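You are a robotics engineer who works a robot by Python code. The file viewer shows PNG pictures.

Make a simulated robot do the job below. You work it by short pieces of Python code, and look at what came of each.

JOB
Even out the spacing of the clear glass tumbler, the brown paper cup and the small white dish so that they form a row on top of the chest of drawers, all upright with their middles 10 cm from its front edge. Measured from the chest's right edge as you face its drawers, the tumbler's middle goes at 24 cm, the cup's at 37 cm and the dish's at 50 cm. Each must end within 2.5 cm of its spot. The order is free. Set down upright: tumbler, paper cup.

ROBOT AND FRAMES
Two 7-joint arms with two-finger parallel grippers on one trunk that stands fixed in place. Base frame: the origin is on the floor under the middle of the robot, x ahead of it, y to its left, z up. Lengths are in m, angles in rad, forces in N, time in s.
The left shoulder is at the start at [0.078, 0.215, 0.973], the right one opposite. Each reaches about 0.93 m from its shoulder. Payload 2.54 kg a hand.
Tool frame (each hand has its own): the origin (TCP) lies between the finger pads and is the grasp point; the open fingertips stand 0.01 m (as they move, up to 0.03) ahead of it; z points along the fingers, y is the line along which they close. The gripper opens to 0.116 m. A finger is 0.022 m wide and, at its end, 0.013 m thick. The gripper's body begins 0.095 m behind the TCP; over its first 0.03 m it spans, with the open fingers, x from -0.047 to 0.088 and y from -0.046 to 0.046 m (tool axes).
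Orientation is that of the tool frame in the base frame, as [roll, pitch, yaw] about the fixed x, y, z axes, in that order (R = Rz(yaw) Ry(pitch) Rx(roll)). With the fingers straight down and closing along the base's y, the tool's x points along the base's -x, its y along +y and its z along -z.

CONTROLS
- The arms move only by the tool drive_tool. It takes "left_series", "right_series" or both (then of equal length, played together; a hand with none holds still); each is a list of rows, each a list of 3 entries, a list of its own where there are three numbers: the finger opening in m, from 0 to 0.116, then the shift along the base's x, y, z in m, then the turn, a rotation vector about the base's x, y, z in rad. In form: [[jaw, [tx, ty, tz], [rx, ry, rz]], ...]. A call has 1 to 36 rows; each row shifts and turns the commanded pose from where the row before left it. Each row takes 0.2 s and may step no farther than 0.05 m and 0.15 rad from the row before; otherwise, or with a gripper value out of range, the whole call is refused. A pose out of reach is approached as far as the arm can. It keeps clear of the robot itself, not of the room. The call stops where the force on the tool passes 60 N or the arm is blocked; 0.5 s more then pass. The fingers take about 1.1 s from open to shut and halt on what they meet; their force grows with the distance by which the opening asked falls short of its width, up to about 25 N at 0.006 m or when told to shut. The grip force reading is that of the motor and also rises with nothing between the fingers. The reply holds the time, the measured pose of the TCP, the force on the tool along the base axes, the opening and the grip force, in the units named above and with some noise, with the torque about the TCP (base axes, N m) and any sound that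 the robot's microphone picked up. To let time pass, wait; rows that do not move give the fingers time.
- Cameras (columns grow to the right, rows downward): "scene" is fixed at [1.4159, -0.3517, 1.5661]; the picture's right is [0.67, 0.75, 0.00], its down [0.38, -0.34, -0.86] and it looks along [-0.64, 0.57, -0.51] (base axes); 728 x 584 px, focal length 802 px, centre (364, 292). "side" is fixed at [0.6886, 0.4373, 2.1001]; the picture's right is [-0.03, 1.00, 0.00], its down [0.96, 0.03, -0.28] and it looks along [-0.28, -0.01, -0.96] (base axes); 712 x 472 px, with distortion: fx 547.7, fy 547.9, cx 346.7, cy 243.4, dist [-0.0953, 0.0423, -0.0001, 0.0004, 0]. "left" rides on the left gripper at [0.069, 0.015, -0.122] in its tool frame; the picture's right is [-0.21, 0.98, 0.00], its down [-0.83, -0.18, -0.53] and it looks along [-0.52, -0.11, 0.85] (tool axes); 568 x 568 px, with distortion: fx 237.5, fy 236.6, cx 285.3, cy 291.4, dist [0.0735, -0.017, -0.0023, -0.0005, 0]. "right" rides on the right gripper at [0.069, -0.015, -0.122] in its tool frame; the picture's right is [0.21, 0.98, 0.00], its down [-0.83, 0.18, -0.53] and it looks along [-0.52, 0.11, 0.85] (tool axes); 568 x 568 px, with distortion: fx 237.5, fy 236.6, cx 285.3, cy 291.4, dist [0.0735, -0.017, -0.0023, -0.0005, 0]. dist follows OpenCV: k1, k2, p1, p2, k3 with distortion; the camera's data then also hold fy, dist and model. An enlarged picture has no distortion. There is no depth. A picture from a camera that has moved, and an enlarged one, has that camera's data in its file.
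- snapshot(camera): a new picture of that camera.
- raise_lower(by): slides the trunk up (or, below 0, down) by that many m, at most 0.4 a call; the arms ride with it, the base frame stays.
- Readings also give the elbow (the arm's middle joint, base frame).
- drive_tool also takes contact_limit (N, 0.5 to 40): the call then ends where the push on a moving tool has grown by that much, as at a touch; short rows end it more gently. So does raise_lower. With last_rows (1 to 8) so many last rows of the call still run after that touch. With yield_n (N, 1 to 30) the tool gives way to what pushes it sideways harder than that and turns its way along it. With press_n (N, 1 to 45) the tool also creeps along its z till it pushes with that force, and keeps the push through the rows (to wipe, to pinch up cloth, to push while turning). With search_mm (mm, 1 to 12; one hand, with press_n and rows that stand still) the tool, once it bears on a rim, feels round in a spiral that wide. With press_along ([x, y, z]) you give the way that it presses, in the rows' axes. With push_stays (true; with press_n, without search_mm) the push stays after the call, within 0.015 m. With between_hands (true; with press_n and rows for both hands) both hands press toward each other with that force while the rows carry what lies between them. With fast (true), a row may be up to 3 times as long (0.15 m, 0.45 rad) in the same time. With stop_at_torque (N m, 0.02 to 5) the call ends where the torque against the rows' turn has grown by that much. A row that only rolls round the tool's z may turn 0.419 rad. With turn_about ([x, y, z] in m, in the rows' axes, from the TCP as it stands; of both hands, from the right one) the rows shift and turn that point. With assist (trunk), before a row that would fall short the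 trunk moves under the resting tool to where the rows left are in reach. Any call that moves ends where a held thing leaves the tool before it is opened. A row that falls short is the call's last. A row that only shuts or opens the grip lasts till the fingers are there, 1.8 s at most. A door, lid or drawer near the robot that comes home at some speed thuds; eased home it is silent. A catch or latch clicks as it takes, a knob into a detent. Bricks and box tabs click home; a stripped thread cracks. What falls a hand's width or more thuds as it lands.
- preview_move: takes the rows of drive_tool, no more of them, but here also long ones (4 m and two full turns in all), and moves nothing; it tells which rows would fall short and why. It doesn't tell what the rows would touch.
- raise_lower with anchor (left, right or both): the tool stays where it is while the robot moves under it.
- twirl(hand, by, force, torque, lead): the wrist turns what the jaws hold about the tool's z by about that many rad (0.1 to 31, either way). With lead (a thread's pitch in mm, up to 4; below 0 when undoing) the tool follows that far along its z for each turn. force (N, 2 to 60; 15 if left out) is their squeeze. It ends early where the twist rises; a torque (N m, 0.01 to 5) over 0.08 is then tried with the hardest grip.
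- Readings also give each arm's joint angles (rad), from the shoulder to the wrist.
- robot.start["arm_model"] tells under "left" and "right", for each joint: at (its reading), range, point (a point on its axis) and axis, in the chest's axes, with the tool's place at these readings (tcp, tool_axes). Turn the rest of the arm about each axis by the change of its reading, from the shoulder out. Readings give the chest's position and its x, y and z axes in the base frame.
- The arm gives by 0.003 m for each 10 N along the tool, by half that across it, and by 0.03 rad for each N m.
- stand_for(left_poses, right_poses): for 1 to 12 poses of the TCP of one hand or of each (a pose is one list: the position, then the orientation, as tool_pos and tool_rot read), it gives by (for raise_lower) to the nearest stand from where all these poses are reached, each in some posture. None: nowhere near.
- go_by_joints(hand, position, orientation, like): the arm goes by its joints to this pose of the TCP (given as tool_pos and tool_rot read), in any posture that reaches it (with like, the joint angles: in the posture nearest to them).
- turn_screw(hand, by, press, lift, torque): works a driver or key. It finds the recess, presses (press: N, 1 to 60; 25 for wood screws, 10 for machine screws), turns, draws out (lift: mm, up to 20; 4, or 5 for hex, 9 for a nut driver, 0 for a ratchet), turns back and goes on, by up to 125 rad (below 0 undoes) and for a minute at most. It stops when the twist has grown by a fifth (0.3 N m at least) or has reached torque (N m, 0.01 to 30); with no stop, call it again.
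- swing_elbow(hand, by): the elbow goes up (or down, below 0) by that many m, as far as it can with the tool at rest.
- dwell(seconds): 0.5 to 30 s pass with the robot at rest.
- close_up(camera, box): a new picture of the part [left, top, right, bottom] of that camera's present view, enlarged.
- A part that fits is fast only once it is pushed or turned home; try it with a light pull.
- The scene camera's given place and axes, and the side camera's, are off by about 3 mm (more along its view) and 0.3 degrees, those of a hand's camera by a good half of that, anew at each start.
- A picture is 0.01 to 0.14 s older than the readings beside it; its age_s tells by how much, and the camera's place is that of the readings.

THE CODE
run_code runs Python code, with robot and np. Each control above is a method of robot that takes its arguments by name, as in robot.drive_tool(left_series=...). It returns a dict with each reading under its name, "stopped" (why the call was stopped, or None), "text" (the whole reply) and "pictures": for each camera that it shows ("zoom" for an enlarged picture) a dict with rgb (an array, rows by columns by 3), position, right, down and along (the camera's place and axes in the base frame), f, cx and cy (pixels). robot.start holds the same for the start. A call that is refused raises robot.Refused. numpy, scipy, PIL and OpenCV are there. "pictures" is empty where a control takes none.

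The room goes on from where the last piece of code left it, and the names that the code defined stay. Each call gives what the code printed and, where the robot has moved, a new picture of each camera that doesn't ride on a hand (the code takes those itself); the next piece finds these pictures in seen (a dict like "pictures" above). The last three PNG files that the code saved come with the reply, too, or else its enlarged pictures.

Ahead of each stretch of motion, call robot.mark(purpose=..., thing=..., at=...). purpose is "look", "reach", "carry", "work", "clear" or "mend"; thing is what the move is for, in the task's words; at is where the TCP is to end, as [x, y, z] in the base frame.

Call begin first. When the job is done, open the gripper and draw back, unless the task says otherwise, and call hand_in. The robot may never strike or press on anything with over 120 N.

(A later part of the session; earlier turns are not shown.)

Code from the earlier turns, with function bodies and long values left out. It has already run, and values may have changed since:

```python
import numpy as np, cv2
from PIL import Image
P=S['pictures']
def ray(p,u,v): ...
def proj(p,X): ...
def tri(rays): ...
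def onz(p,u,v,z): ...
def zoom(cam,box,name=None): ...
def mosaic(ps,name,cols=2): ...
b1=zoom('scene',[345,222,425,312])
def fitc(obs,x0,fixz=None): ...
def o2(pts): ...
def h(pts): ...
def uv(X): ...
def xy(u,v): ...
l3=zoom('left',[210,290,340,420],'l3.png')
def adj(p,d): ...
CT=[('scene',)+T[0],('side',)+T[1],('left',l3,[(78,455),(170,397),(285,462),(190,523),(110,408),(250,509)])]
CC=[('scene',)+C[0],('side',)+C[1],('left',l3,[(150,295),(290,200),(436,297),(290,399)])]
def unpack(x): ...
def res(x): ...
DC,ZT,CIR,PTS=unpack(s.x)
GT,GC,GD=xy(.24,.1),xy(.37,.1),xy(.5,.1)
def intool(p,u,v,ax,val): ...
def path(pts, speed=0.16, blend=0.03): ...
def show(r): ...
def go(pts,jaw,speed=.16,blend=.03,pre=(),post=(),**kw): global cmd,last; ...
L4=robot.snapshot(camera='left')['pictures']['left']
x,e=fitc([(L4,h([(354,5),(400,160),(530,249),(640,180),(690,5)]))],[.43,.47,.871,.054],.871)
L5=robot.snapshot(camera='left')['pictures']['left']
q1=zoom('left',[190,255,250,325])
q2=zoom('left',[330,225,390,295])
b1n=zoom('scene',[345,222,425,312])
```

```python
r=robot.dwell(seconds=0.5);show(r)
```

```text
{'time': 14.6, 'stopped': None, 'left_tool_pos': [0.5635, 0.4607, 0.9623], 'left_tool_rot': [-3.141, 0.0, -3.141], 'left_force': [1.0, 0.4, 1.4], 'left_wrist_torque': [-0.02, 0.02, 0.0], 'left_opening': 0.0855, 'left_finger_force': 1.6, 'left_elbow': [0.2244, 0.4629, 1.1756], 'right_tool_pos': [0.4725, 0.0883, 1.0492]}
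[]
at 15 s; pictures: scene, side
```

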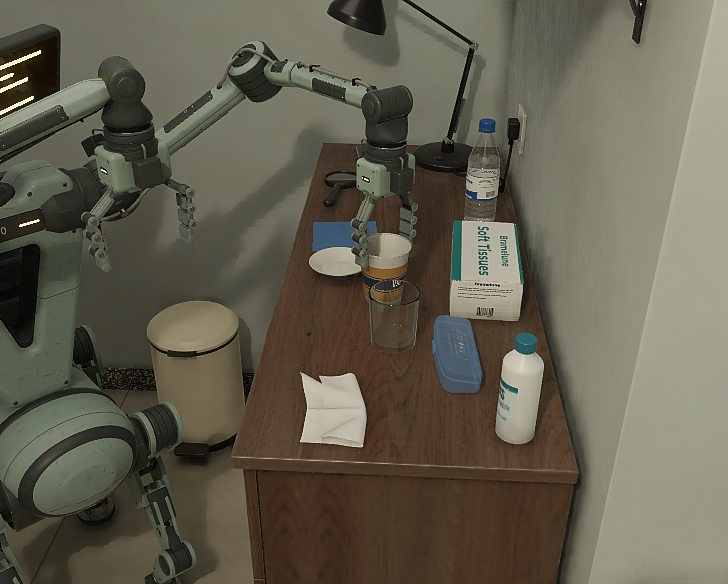

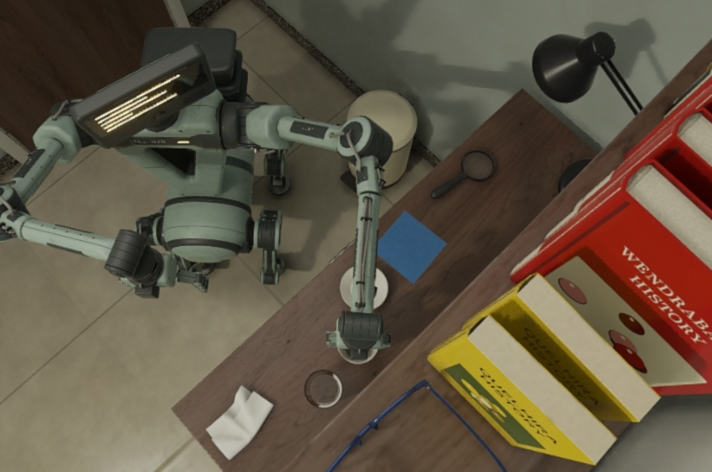

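```python
r=robot.drive_tool(left_series=[[.083,[0,0,0],[0,0,0]]]);show(r)
if r['left_finger_force']>4:
    cmd=np.array([0.5633,0.460,0.9621])
    g=GC+[0.0005,0.0015]
    robot.mark(purpose='carry',thing='brown paper cup',at=[float(g[0]),float(g[1]),0.9615])
    r=go([cmd+[0,0,.03],np.r_[g,.992],np.r_[g,.9612]],.083,speed=.08,blend=.02)
L6=robot.snapshot(camera='left')['pictures']['left']
Image.fromarray(L6['rgb']).resize((1136,1136),Image.LANCZOS).save('L6.png')
zoom('scene',[260,210,420,370],'zs.png');
```

```text
{'time': 16.8, 'stopped': 'stopped in row 1 (left hand): the held thing left the tool; the commanded pose is now the measured one', 'left_tool_pos': [0.5631, 0.46, 0.9611], 'left_tool_rot': [-3.141, 0.002, -3.141], 'left_force': [-0.2, 0.5, -0.3], 'left_wrist_torque': [-0.03, -0.02, 0.03], 'left_opening': 0.084, 'left_finger_force': 2.7, 'left_elbow': [0.2244, 0.4629, 1.1756], 'right_tool_pos': [0.4726, 0.0884, 1.0492]}
["left joints allow a turn about the tool's z of: [3.142, -3.142]", 'stopped in row 1 (left hand): the held thing left the tool; the commanded pose is now the measured one']
at 17 s; pictures: scene, side, L6.png, zs.png
```

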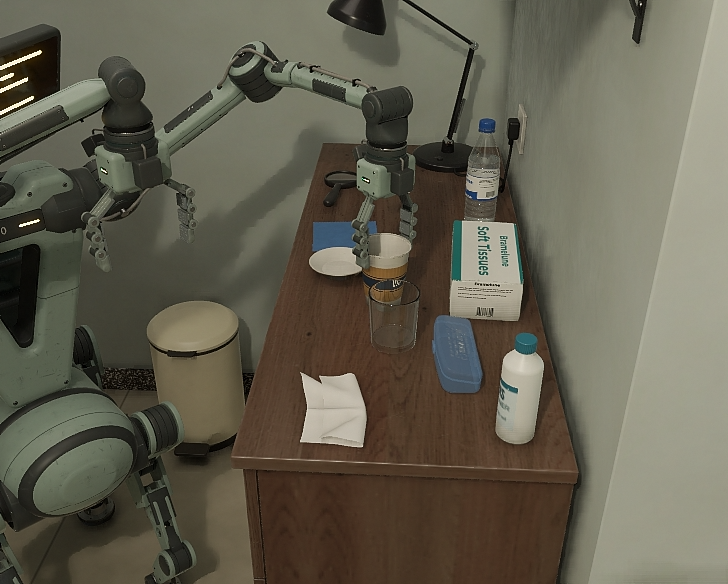

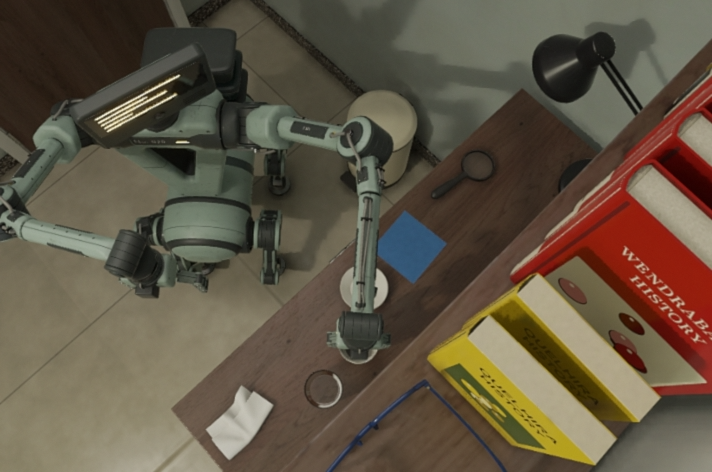

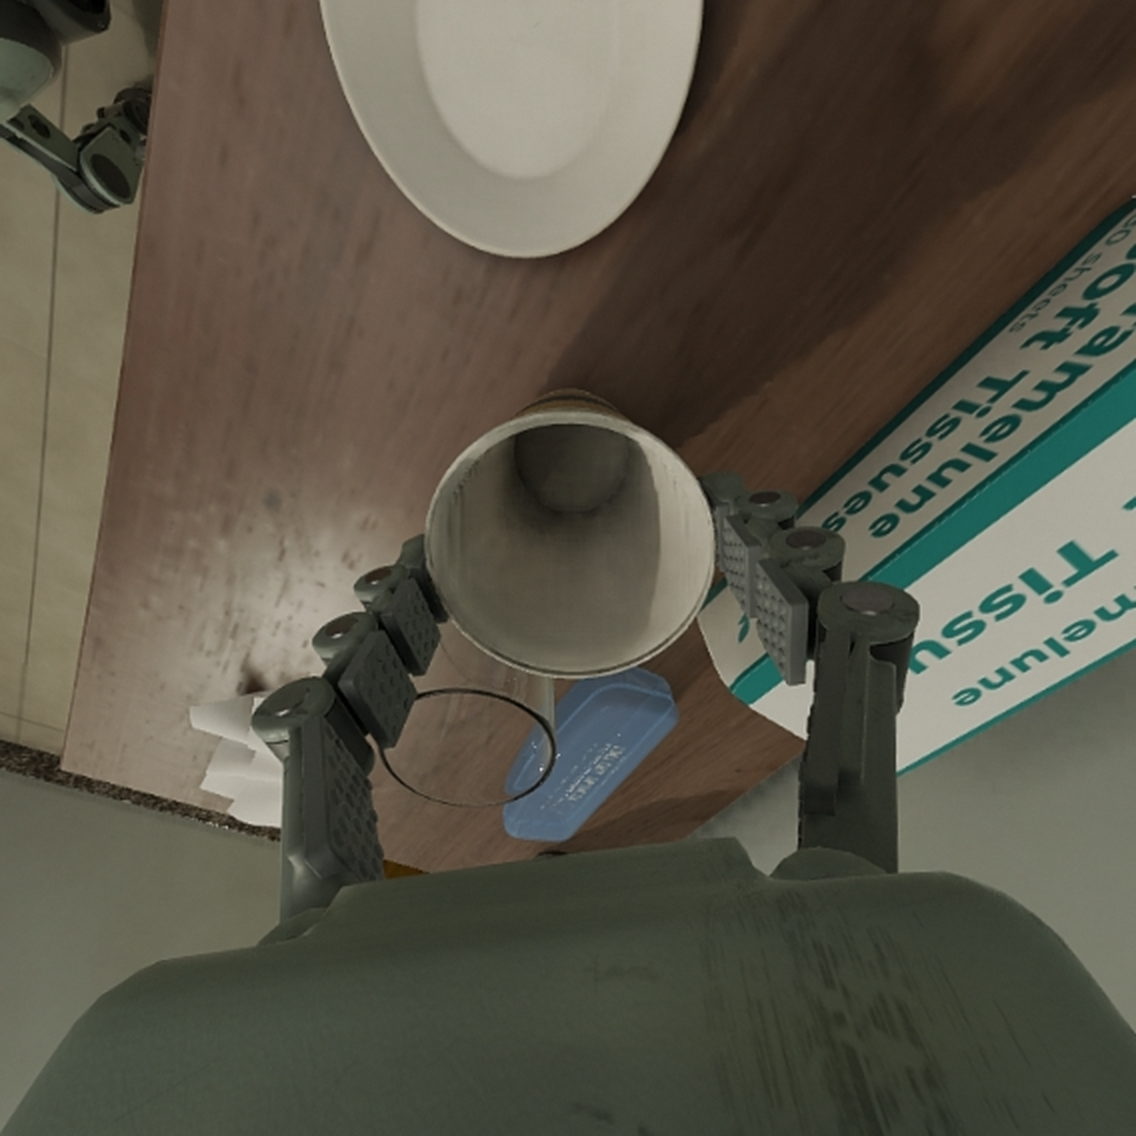

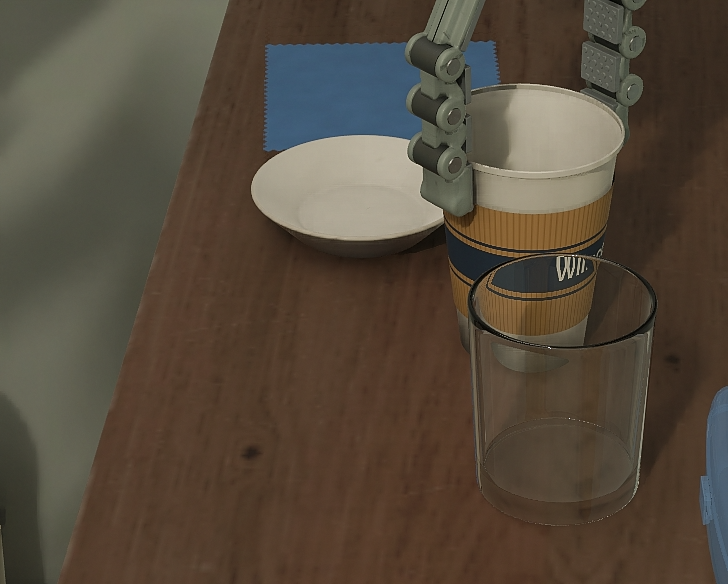

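```python
cmd=np.array(r['left_tool_pos'],float)
g=GC+[0.0005,0.0015]
robot.mark(purpose='carry',thing='brown paper cup',at=[float(g[0]),float(g[1]),0.961])
r=go([cmd+[0,0,.025],np.r_[g,.986],np.r_[g,.9608]],.083,speed=.07,blend=.018)
L6=robot.snapshot(camera='left')['pictures']['left']
Image.fromarray(L6['rgb']).resize((1136,1136),Image.LANCZOS).save('L6.png')
zoom('scene',[260,210,420,370],'zs.png');
```

```text
{'time': 19.5, 'stopped': None, 'left_tool_pos': [0.5235, 0.3805, 0.9608], 'left_tool_rot': [-3.141, 0.002, -3.139], 'left_force': [0.1, 0.1, 1.4], 'left_wrist_torque': [0.0, 0.0, 0.03], 'left_opening': 0.0835, 'left_finger_force': 2.8, 'left_elbow': [0.193, 0.464, 1.1882], 'right_tool_pos': [0.4724, 0.0883, 1.0493]}
["left joints allow a turn about the tool's z of: [3.316, -2.793]"]
at 19 s; pictures: scene, side, L6.png, zs.png
```

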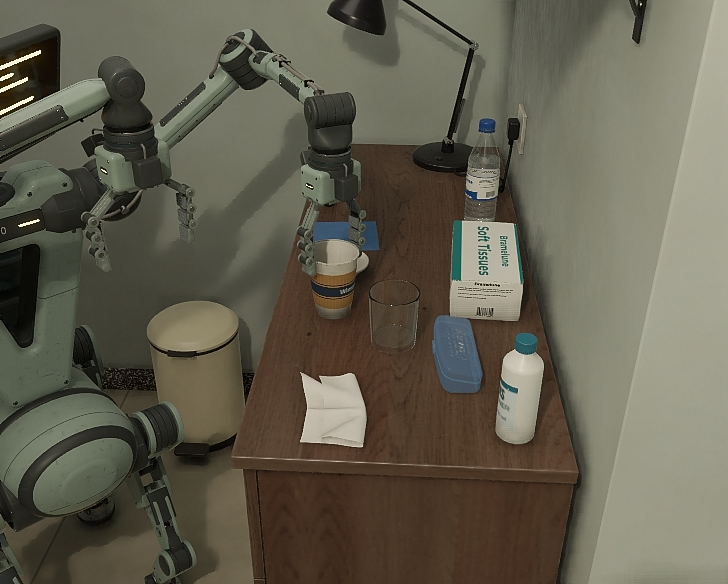

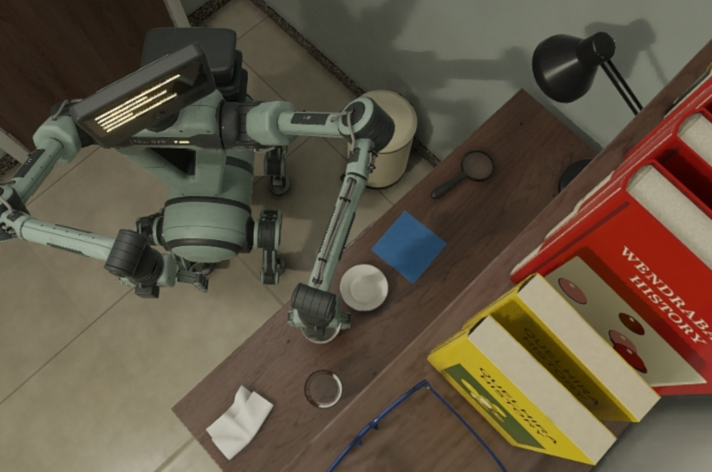

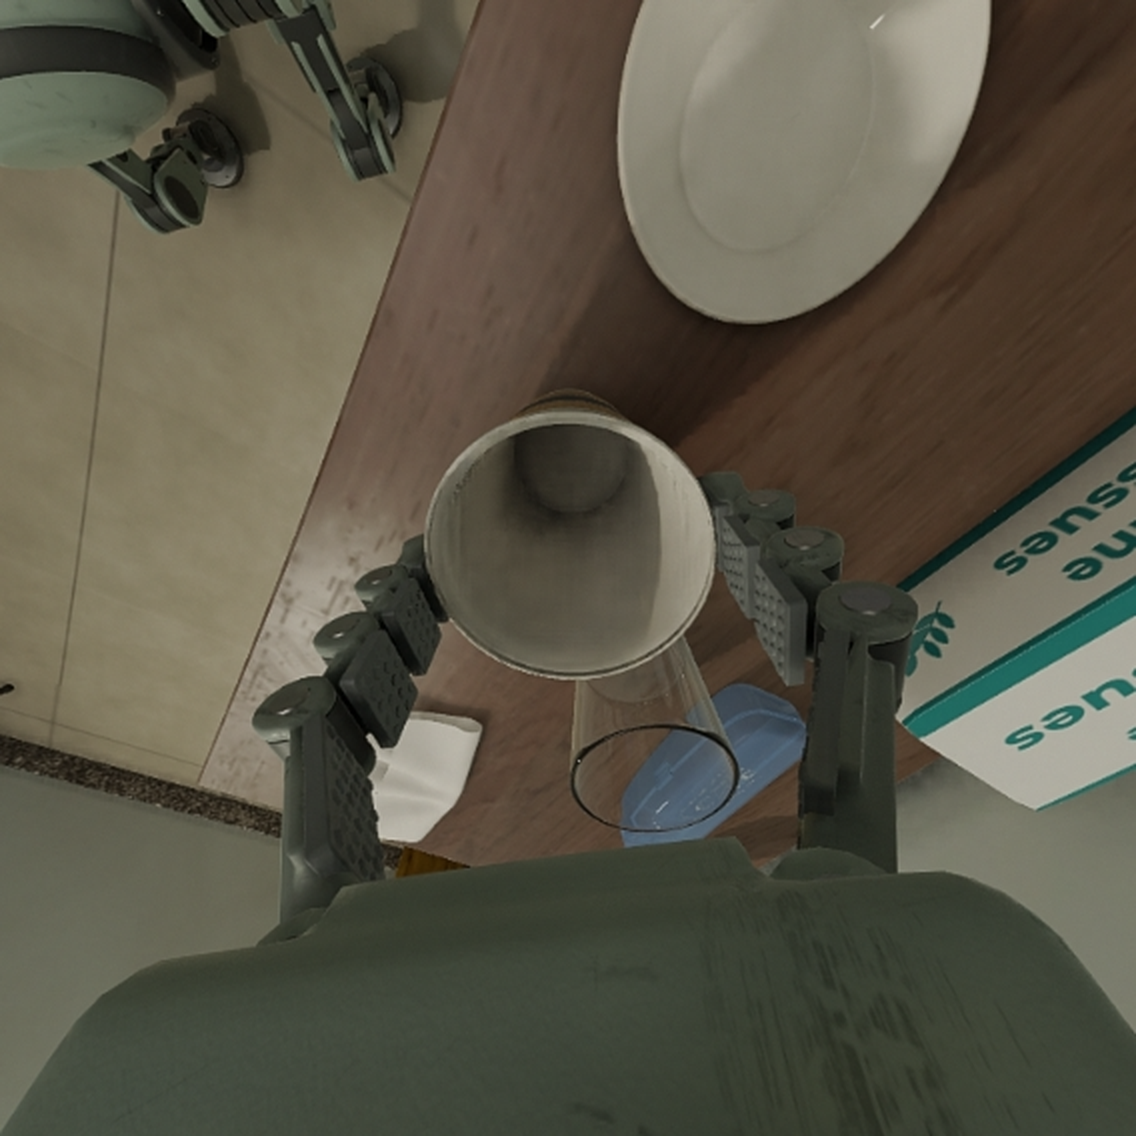

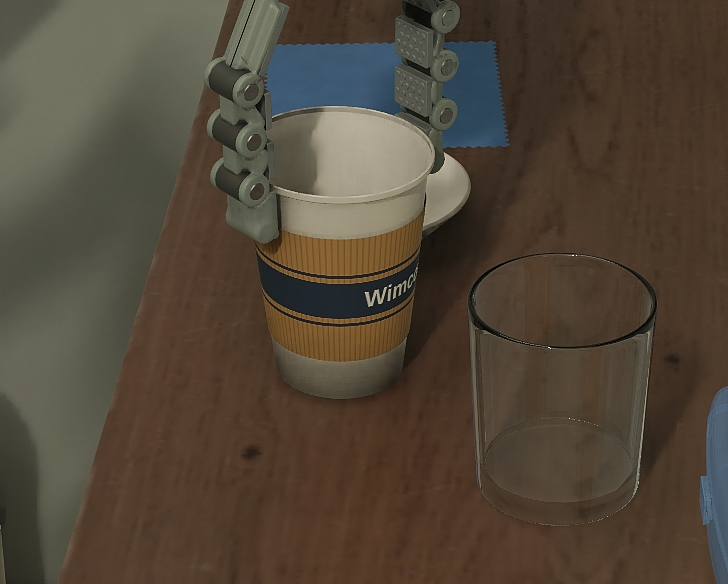

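```python
xT,e=fitc([(L4,h([(397,692),(472,640),(559,702),(485,757)])),(L6,h([(570,778),(655,724),(741,775),(655,832)])),(L5,h([(465,686),(558,745),(470,805)])),CT[2][1:]],CIR[0]);print(xT,e)
tg=np.array([(xT[0]+CIR[0][0])/2,xT[1]+.0008,0.933]);print(tg)
robot.mark(purpose='clear',thing='brown paper cup',at=[float(v) for v in cmd])
r=robot.drive_tool(left_series=[[.106,[0,0,0],[0,0,0]]]);show(r)
if r['left_opening']>.10 and np.linalg.norm(tg[:2]-[.658,.392])<.005:
    robot.mark(purpose='reach',thing='clear glass tumbler',at=[float(v) for v in tg])
    r=go([np.r_[cmd[:2],1.015],np.r_[tg[:2],1.005],tg],.106,speed=.12,blend=.045)
    if not r['stopped']:
        r=robot.drive_tool(left_series=[[.068,[0,0,0],[0,0,0]]]);show(r);last=r
L7=robot.snapshot(camera='left')['pictures']['left']
Image.fromarray(L7['rgb']).resize((1136,1136),Image.LANCZOS).save('L7.png')
zoom('scene',[280,230,460,410],'zs.png');
```

```text
[0.6591 0.3907 0.9417 0.04  ] 0.00104
[0.6598 0.3915 0.933 ]
{'time': 20.2, 'stopped': None, 'left_tool_pos': [0.5235, 0.3806, 0.9606], 'left_tool_rot': [-3.141, 0.0, -3.139], 'left_force': [-0.3, 0.2, -0.6], 'left_wrist_torque': [-0.01, 0.02, -0.01], 'left_opening': 0.1055, 'left_finger_force': 0.1, 'left_elbow': [0.193, 0.464, 1.1882], 'right_tool_pos': [0.4726, 0.0883, 1.0492]}
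["left joints allow a turn about the tool's z of: [3.316, -2.793]"]
{'time': 23.0, 'stopped': None, 'left_tool_pos': [0.6604, 0.3921, 0.9346], 'left_tool_rot': [-3.141, 0.0, -3.139], 'left_force': [0.0, 0.3, -0.1], 'left_wrist_torque': [0.0, -0.03, 0.01], 'left_opening': 0.1055, 'left_finger_force': 0.1, 'left_elbow': [0.3191, 0.4087, 1.1351], 'right_tool_pos': [0.4725, 0.0883, 1.0492]}
["left joints allow a turn about the tool's z of: [3.142, -2.967]"]
{'time': 24.2, 'stopped': None, 'left_tool_pos': [0.6604, 0.3921, 0.9348], 'left_tool_rot': [-3.14, 0.002, -3.141], 'left_force': [0.8, -0.9, -0.4], 'left_wrist_torque': [-0.08, -0.03, 0.01], 'left_opening': 0.0782, 'left_finger_force': 24.8, 'left_elbow': [0.3213, 0.4098, 1.1345], 'right_tool_pos': [0.4725, 0.0883, 1.0492]}
["left joints allow a turn about the tool's z of: [3.142, -2.967]"]
at 24 s; pictures: scene, side, L7.png, zs.png
```

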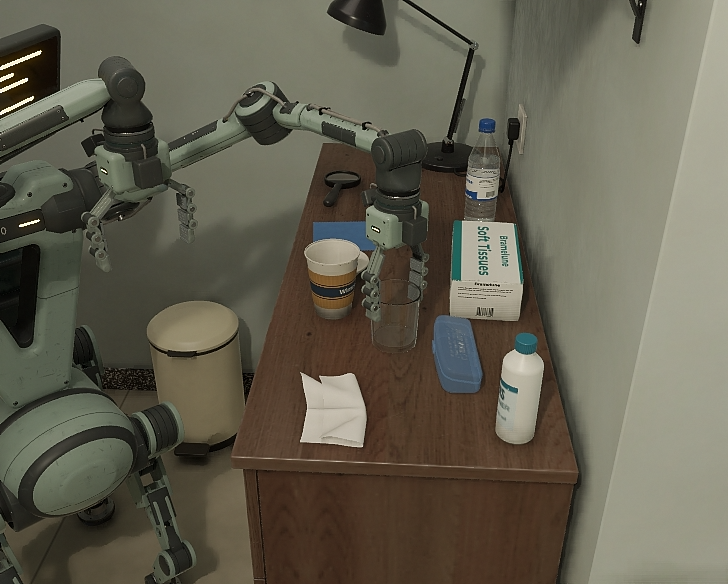

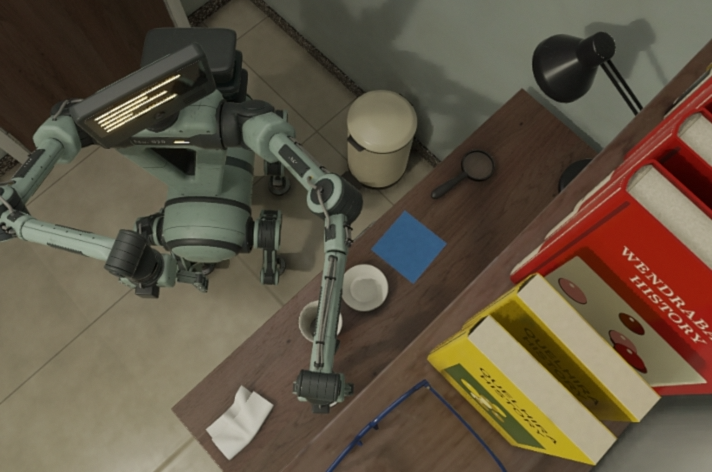

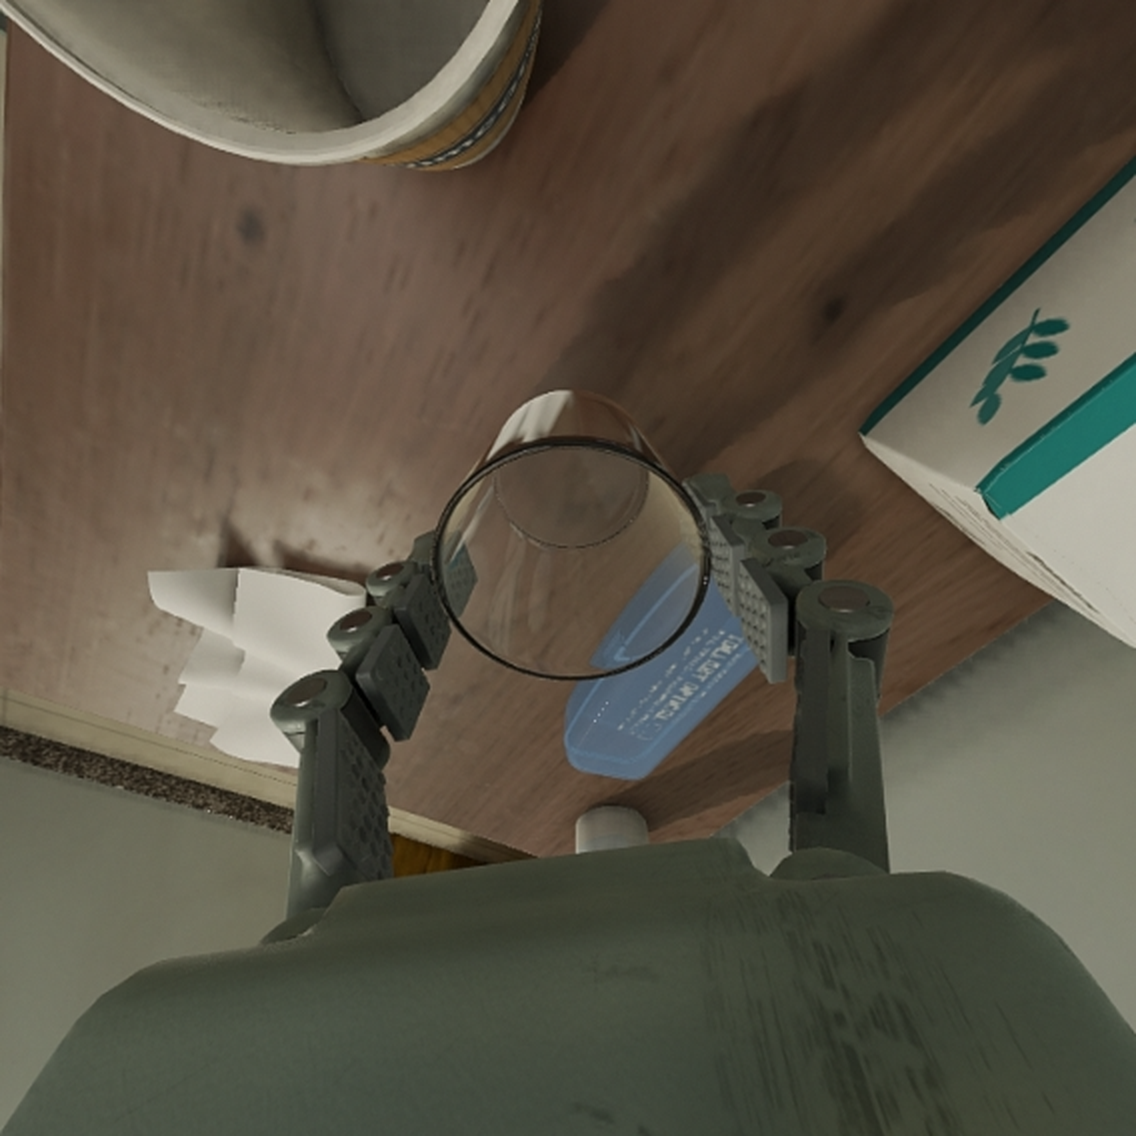

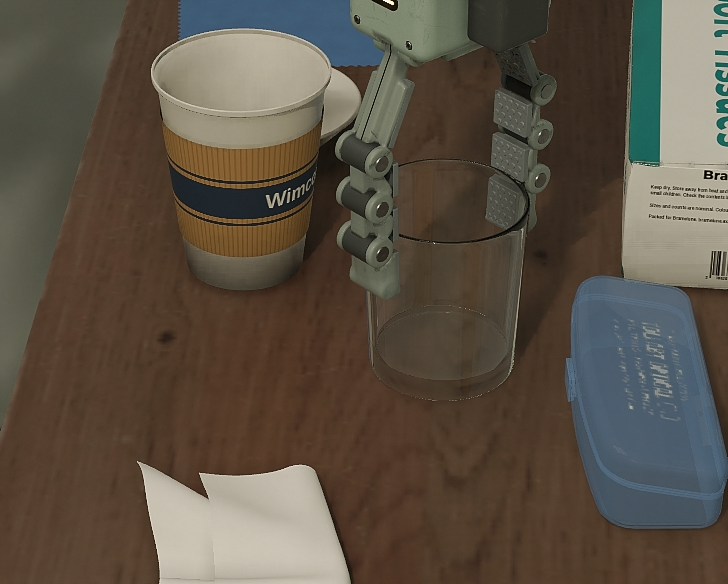

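```python
cmd=np.array([0.6603,0.392,0.934])
g=GT+[0.0005,0.0015]
robot.mark(purpose='carry',thing='clear glass tumbler',at=[float(g[0]),float(g[1]),0.934])
r=go([cmd+[0,0,.03],np.r_[g,.964],np.r_[g,.934]],.068,speed=.08,blend=.02)
L8=robot.snapshot(camera='left')['pictures']['left']
Image.fromarray(L8['rgb']).resize((1136,1136),Image.LANCZOS).save('L8.png')
zoom('scene',[250,230,430,410],'zs.png');
```

```text
{'time': 26.9, 'stopped': None, 'left_tool_pos': [0.6146, 0.2892, 0.9347], 'left_tool_rot': [-3.141, 0.002, -3.139], 'left_force': [1.5, -0.3, -1.3], 'left_wrist_torque': [-0.07, -0.06, -0.02], 'left_opening': 0.0782, 'left_finger_force': 24.2, 'left_elbow': [0.2975, 0.4124, 1.163], 'right_tool_pos': [0.4726, 0.0884, 1.0492]}
["left joints allow a turn about the tool's z of: [3.491, -2.618]"]
at 27 s; pictures: scene, side, L8.png, zs.png
```

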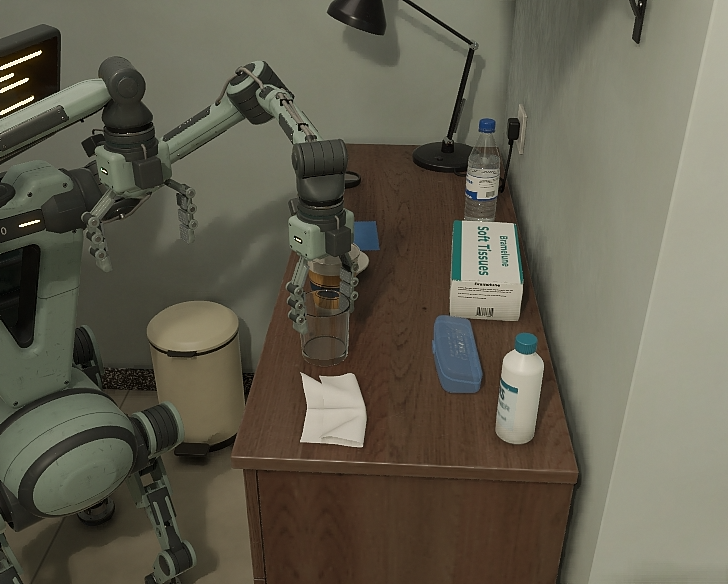

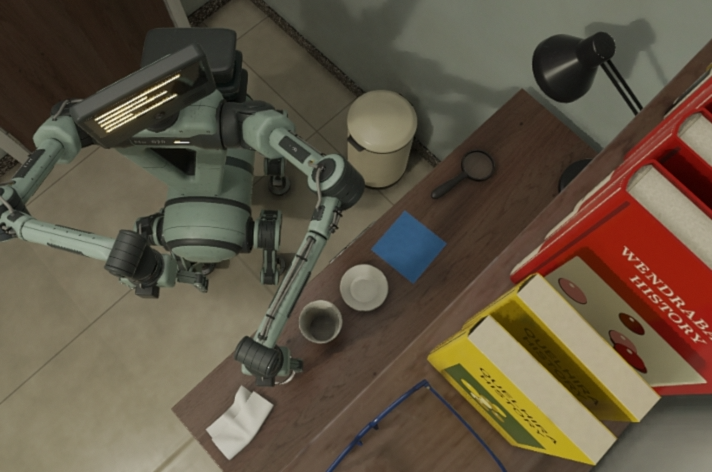

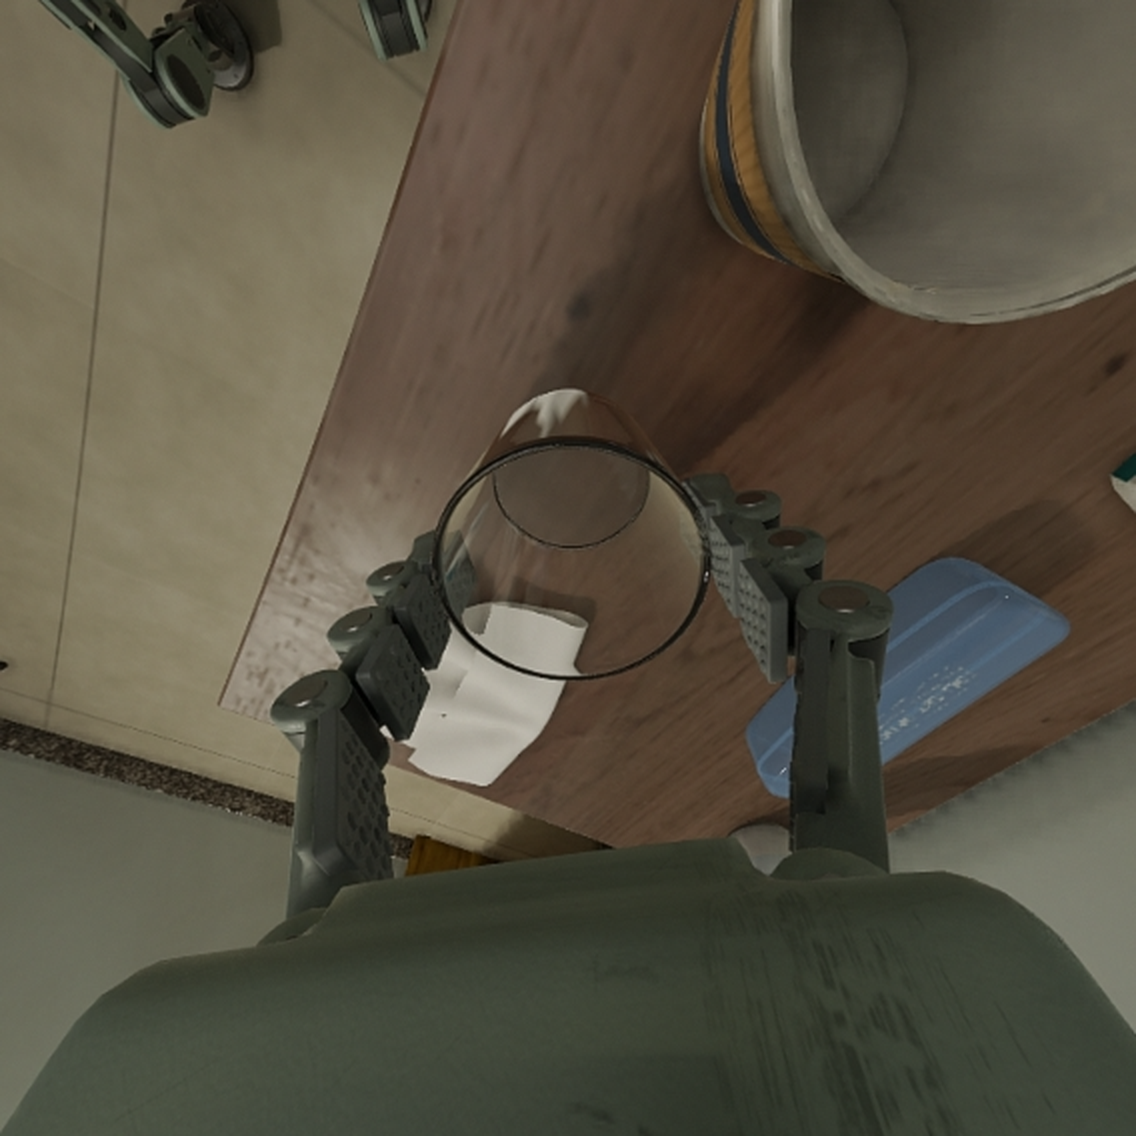

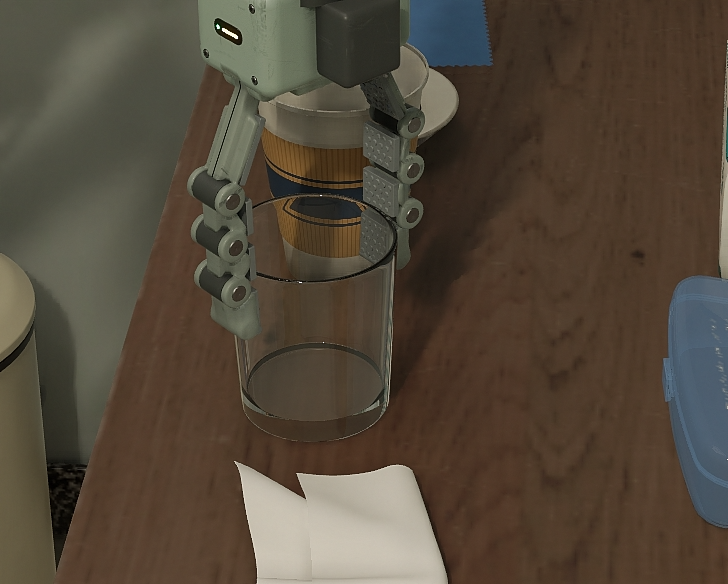

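```python
end=np.array([0.50,0.33,1.06])
print(robot.preview_move(left_series=[[.116,[0,0,.12],[0,0,0]],[.116,[float(v) for v in end-cmd-[0,0,.12]],[0,0,0]]])['text'])
r=robot.drive_tool(left_series=[[.068,[0,0,-.0013],[0,0,0]]]);show(r);cmd=cmd-[0,0,.0013]
robot.mark(purpose='clear',thing='clear glass tumbler',at=[float(v) for v in end])
r=robot.drive_tool(left_series=[[.106,[0,0,0],[0,0,0]]]);show(r)
if r['left_opening']>.10:
    r=go([np.r_[cmd[:2],1.055],end],[.106,.116],speed=.14,blend=.06)
f1=zoom('side',[160,240,430,440],'f1.png');f2=zoom('scene',[240,215,440,385],'f2.png')
L9=robot.snapshot(camera='left')['pictures']['left']
Image.fromarray(L9['rgb']).resize((1136,1136),Image.LANCZOS).save('L9.png')
```

```text
every row is in reach
{'time': 27.2, 'stopped': None, 'left_tool_pos': [0.6147, 0.2893, 0.9346], 'left_tool_rot': [-3.14, 0.002, -3.139], 'left_force': [0.2, 0.0, 1.2], 'left_wrist_torque': [-0.02, 0.01, 0.01], 'left_opening': 0.0782, 'left_finger_force': 24.7, 'left_elbow': [0.2979, 0.4118, 1.1652], 'right_tool_pos': [0.4725, 0.0883, 1.0492]}
["left joints allow a turn about the tool's z of: [3.491, -2.618]"]
{'time': 28.4, 'stopped': None, 'left_tool_pos': [0.6147, 0.2893, 0.9347], 'left_tool_rot': [-3.141, 0.002, -3.139], 'left_force': [-0.1, 0.4, 0.1], 'left_wrist_torque': [-0.01, -0.04, -0.02], 'left_opening': 0.1057, 'left_finger_force': 0.0, 'left_elbow': [0.2979, 0.4118, 1.1652], 'right_tool_pos': [0.4725, 0.0884, 1.0492]}
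["left joints allow a turn about the tool's z of: [3.491, -2.618]"]
{'time': 31.0, 'stopped': None, 'left_tool_pos': [0.4982, 0.3306, 1.0617], 'left_tool_rot': [-3.14, 0.0, -3.141], 'left_force': [-0.2, 0.4, 0.2], 'left_wrist_torque': [-0.03, 0.02, 0.01], 'left_opening': 0.1158, 'left_finger_force': 0.1, 'left_elbow': [0.2049, 0.4589, 1.1898], 'right_tool_pos': [0.4726, 0.0884, 1.0491]}
["left joints allow a turn about the tool's z of: [3.491, -2.618]"]
at 31 s; pictures: scene, side, f1.png, f2.png, L9.png
```

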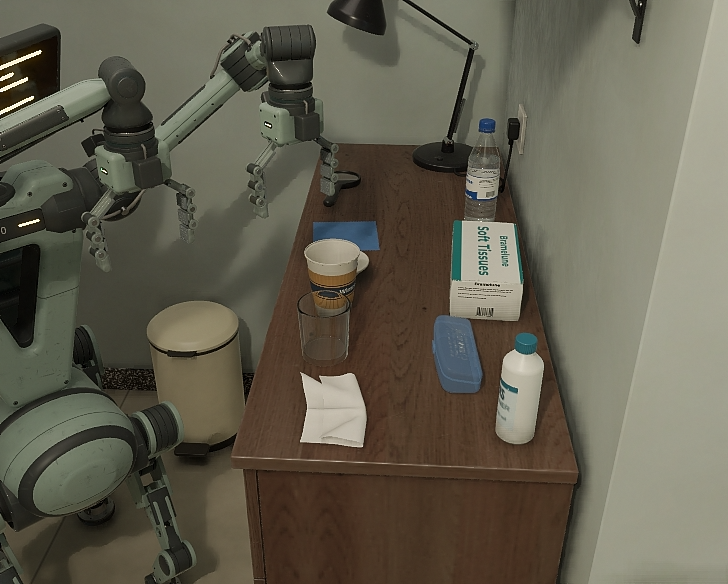

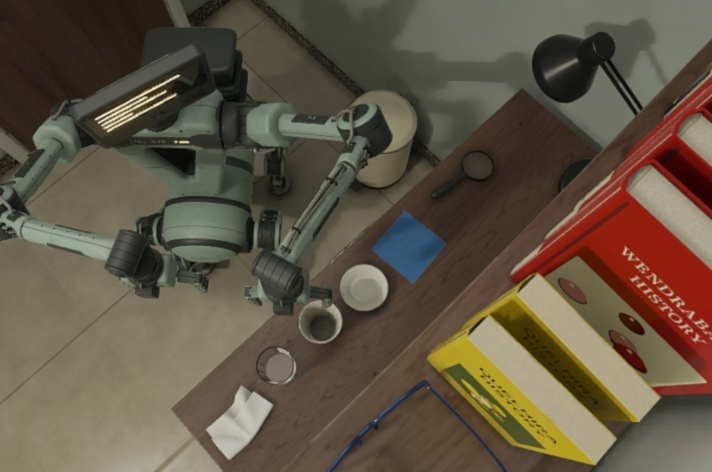

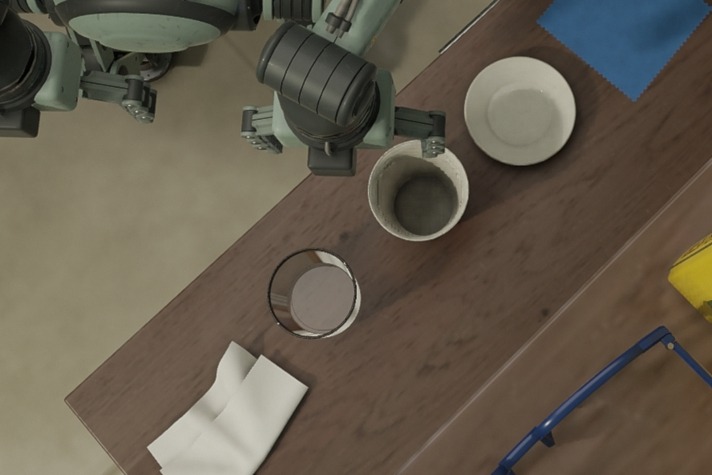

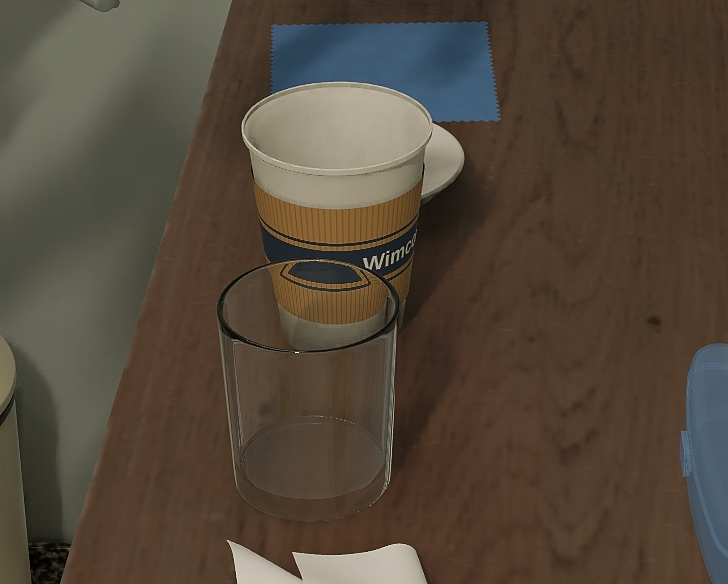

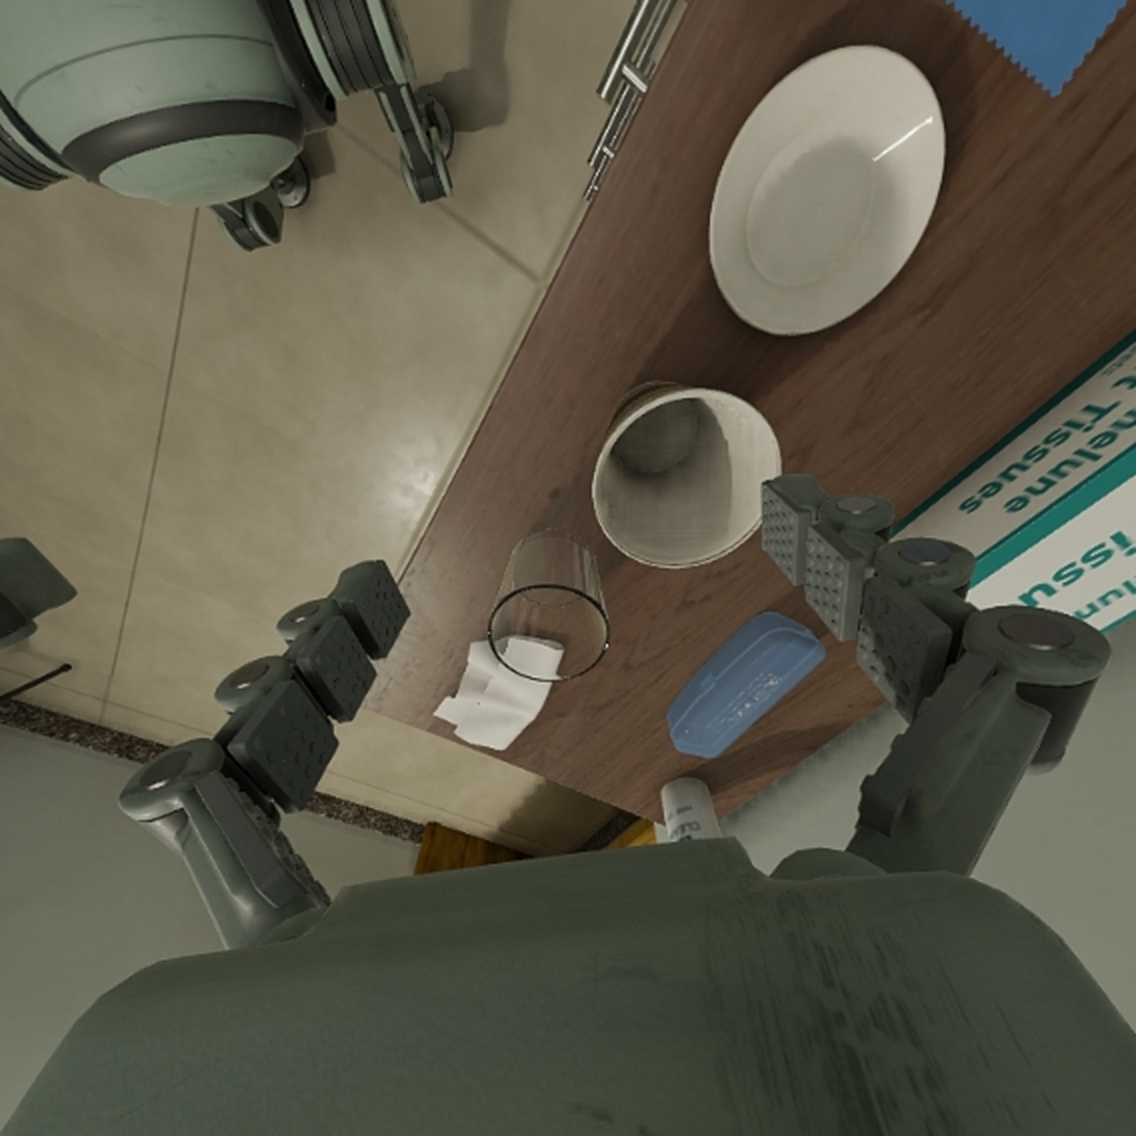

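```python
q=adj(f1,DC['side'])
print('corner',uv(onz(q,64,400,.85)))
for n,pt,z in(('tumbler',(312,293),.942),('cup',(418,190.5),.9615),('dish',(520,111),.872)):print(n,'side cam',uv(onz(q,*pt,z)))
for n,pts,z in(('tumbler',[(487,632),(548,585),(611,635),(550,682)],.942),('cup',[(591,488),(695,387),(782,468),(675,569)],.9615),('dish',[(709,235),(865,45),(946,150),(793,336)],.872)):
    print(n,'hand cam',uv(fitc([(L9,h(pts))],np.r_[onz(L9,*np.mean(h(pts),0),z),.045],z)[0]))
now=robot.snapshot(camera='scene')['pictures']['scene']['rgb']
Image.fromarray(np.clip(np.abs(now.astype(int)-P['scene']['rgb'])*3,0,255).astype(np.uint8)).save('diff.png')
```

```text
corner [0.0002 0.001 ]
tumbler side cam [0.2385 0.1001]
cup side cam [0.3676 0.1007]
dish side cam [0.4989 0.1   ]
tumbler hand cam [0.2389 0.0992]
cup hand cam [0.3672 0.0992]
dish hand cam [0.4971 0.099 ]
at 31 s; pictures: diff.png
```

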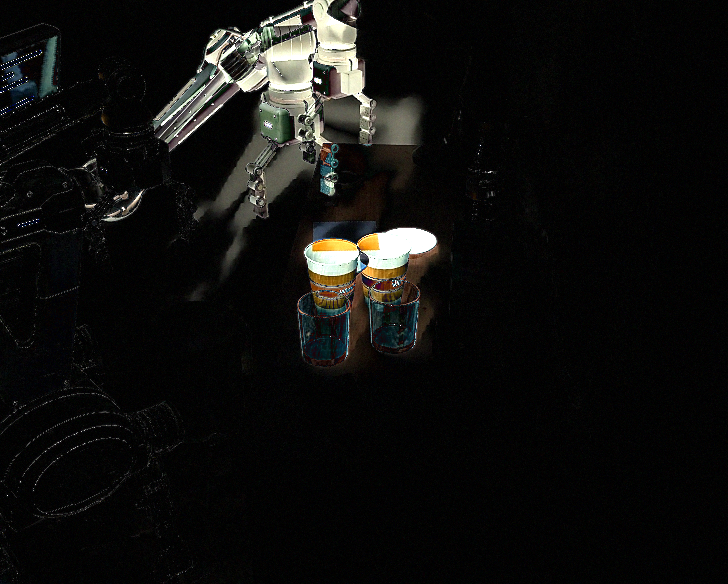

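Request:
hand_in()

```text
Handed in.
```

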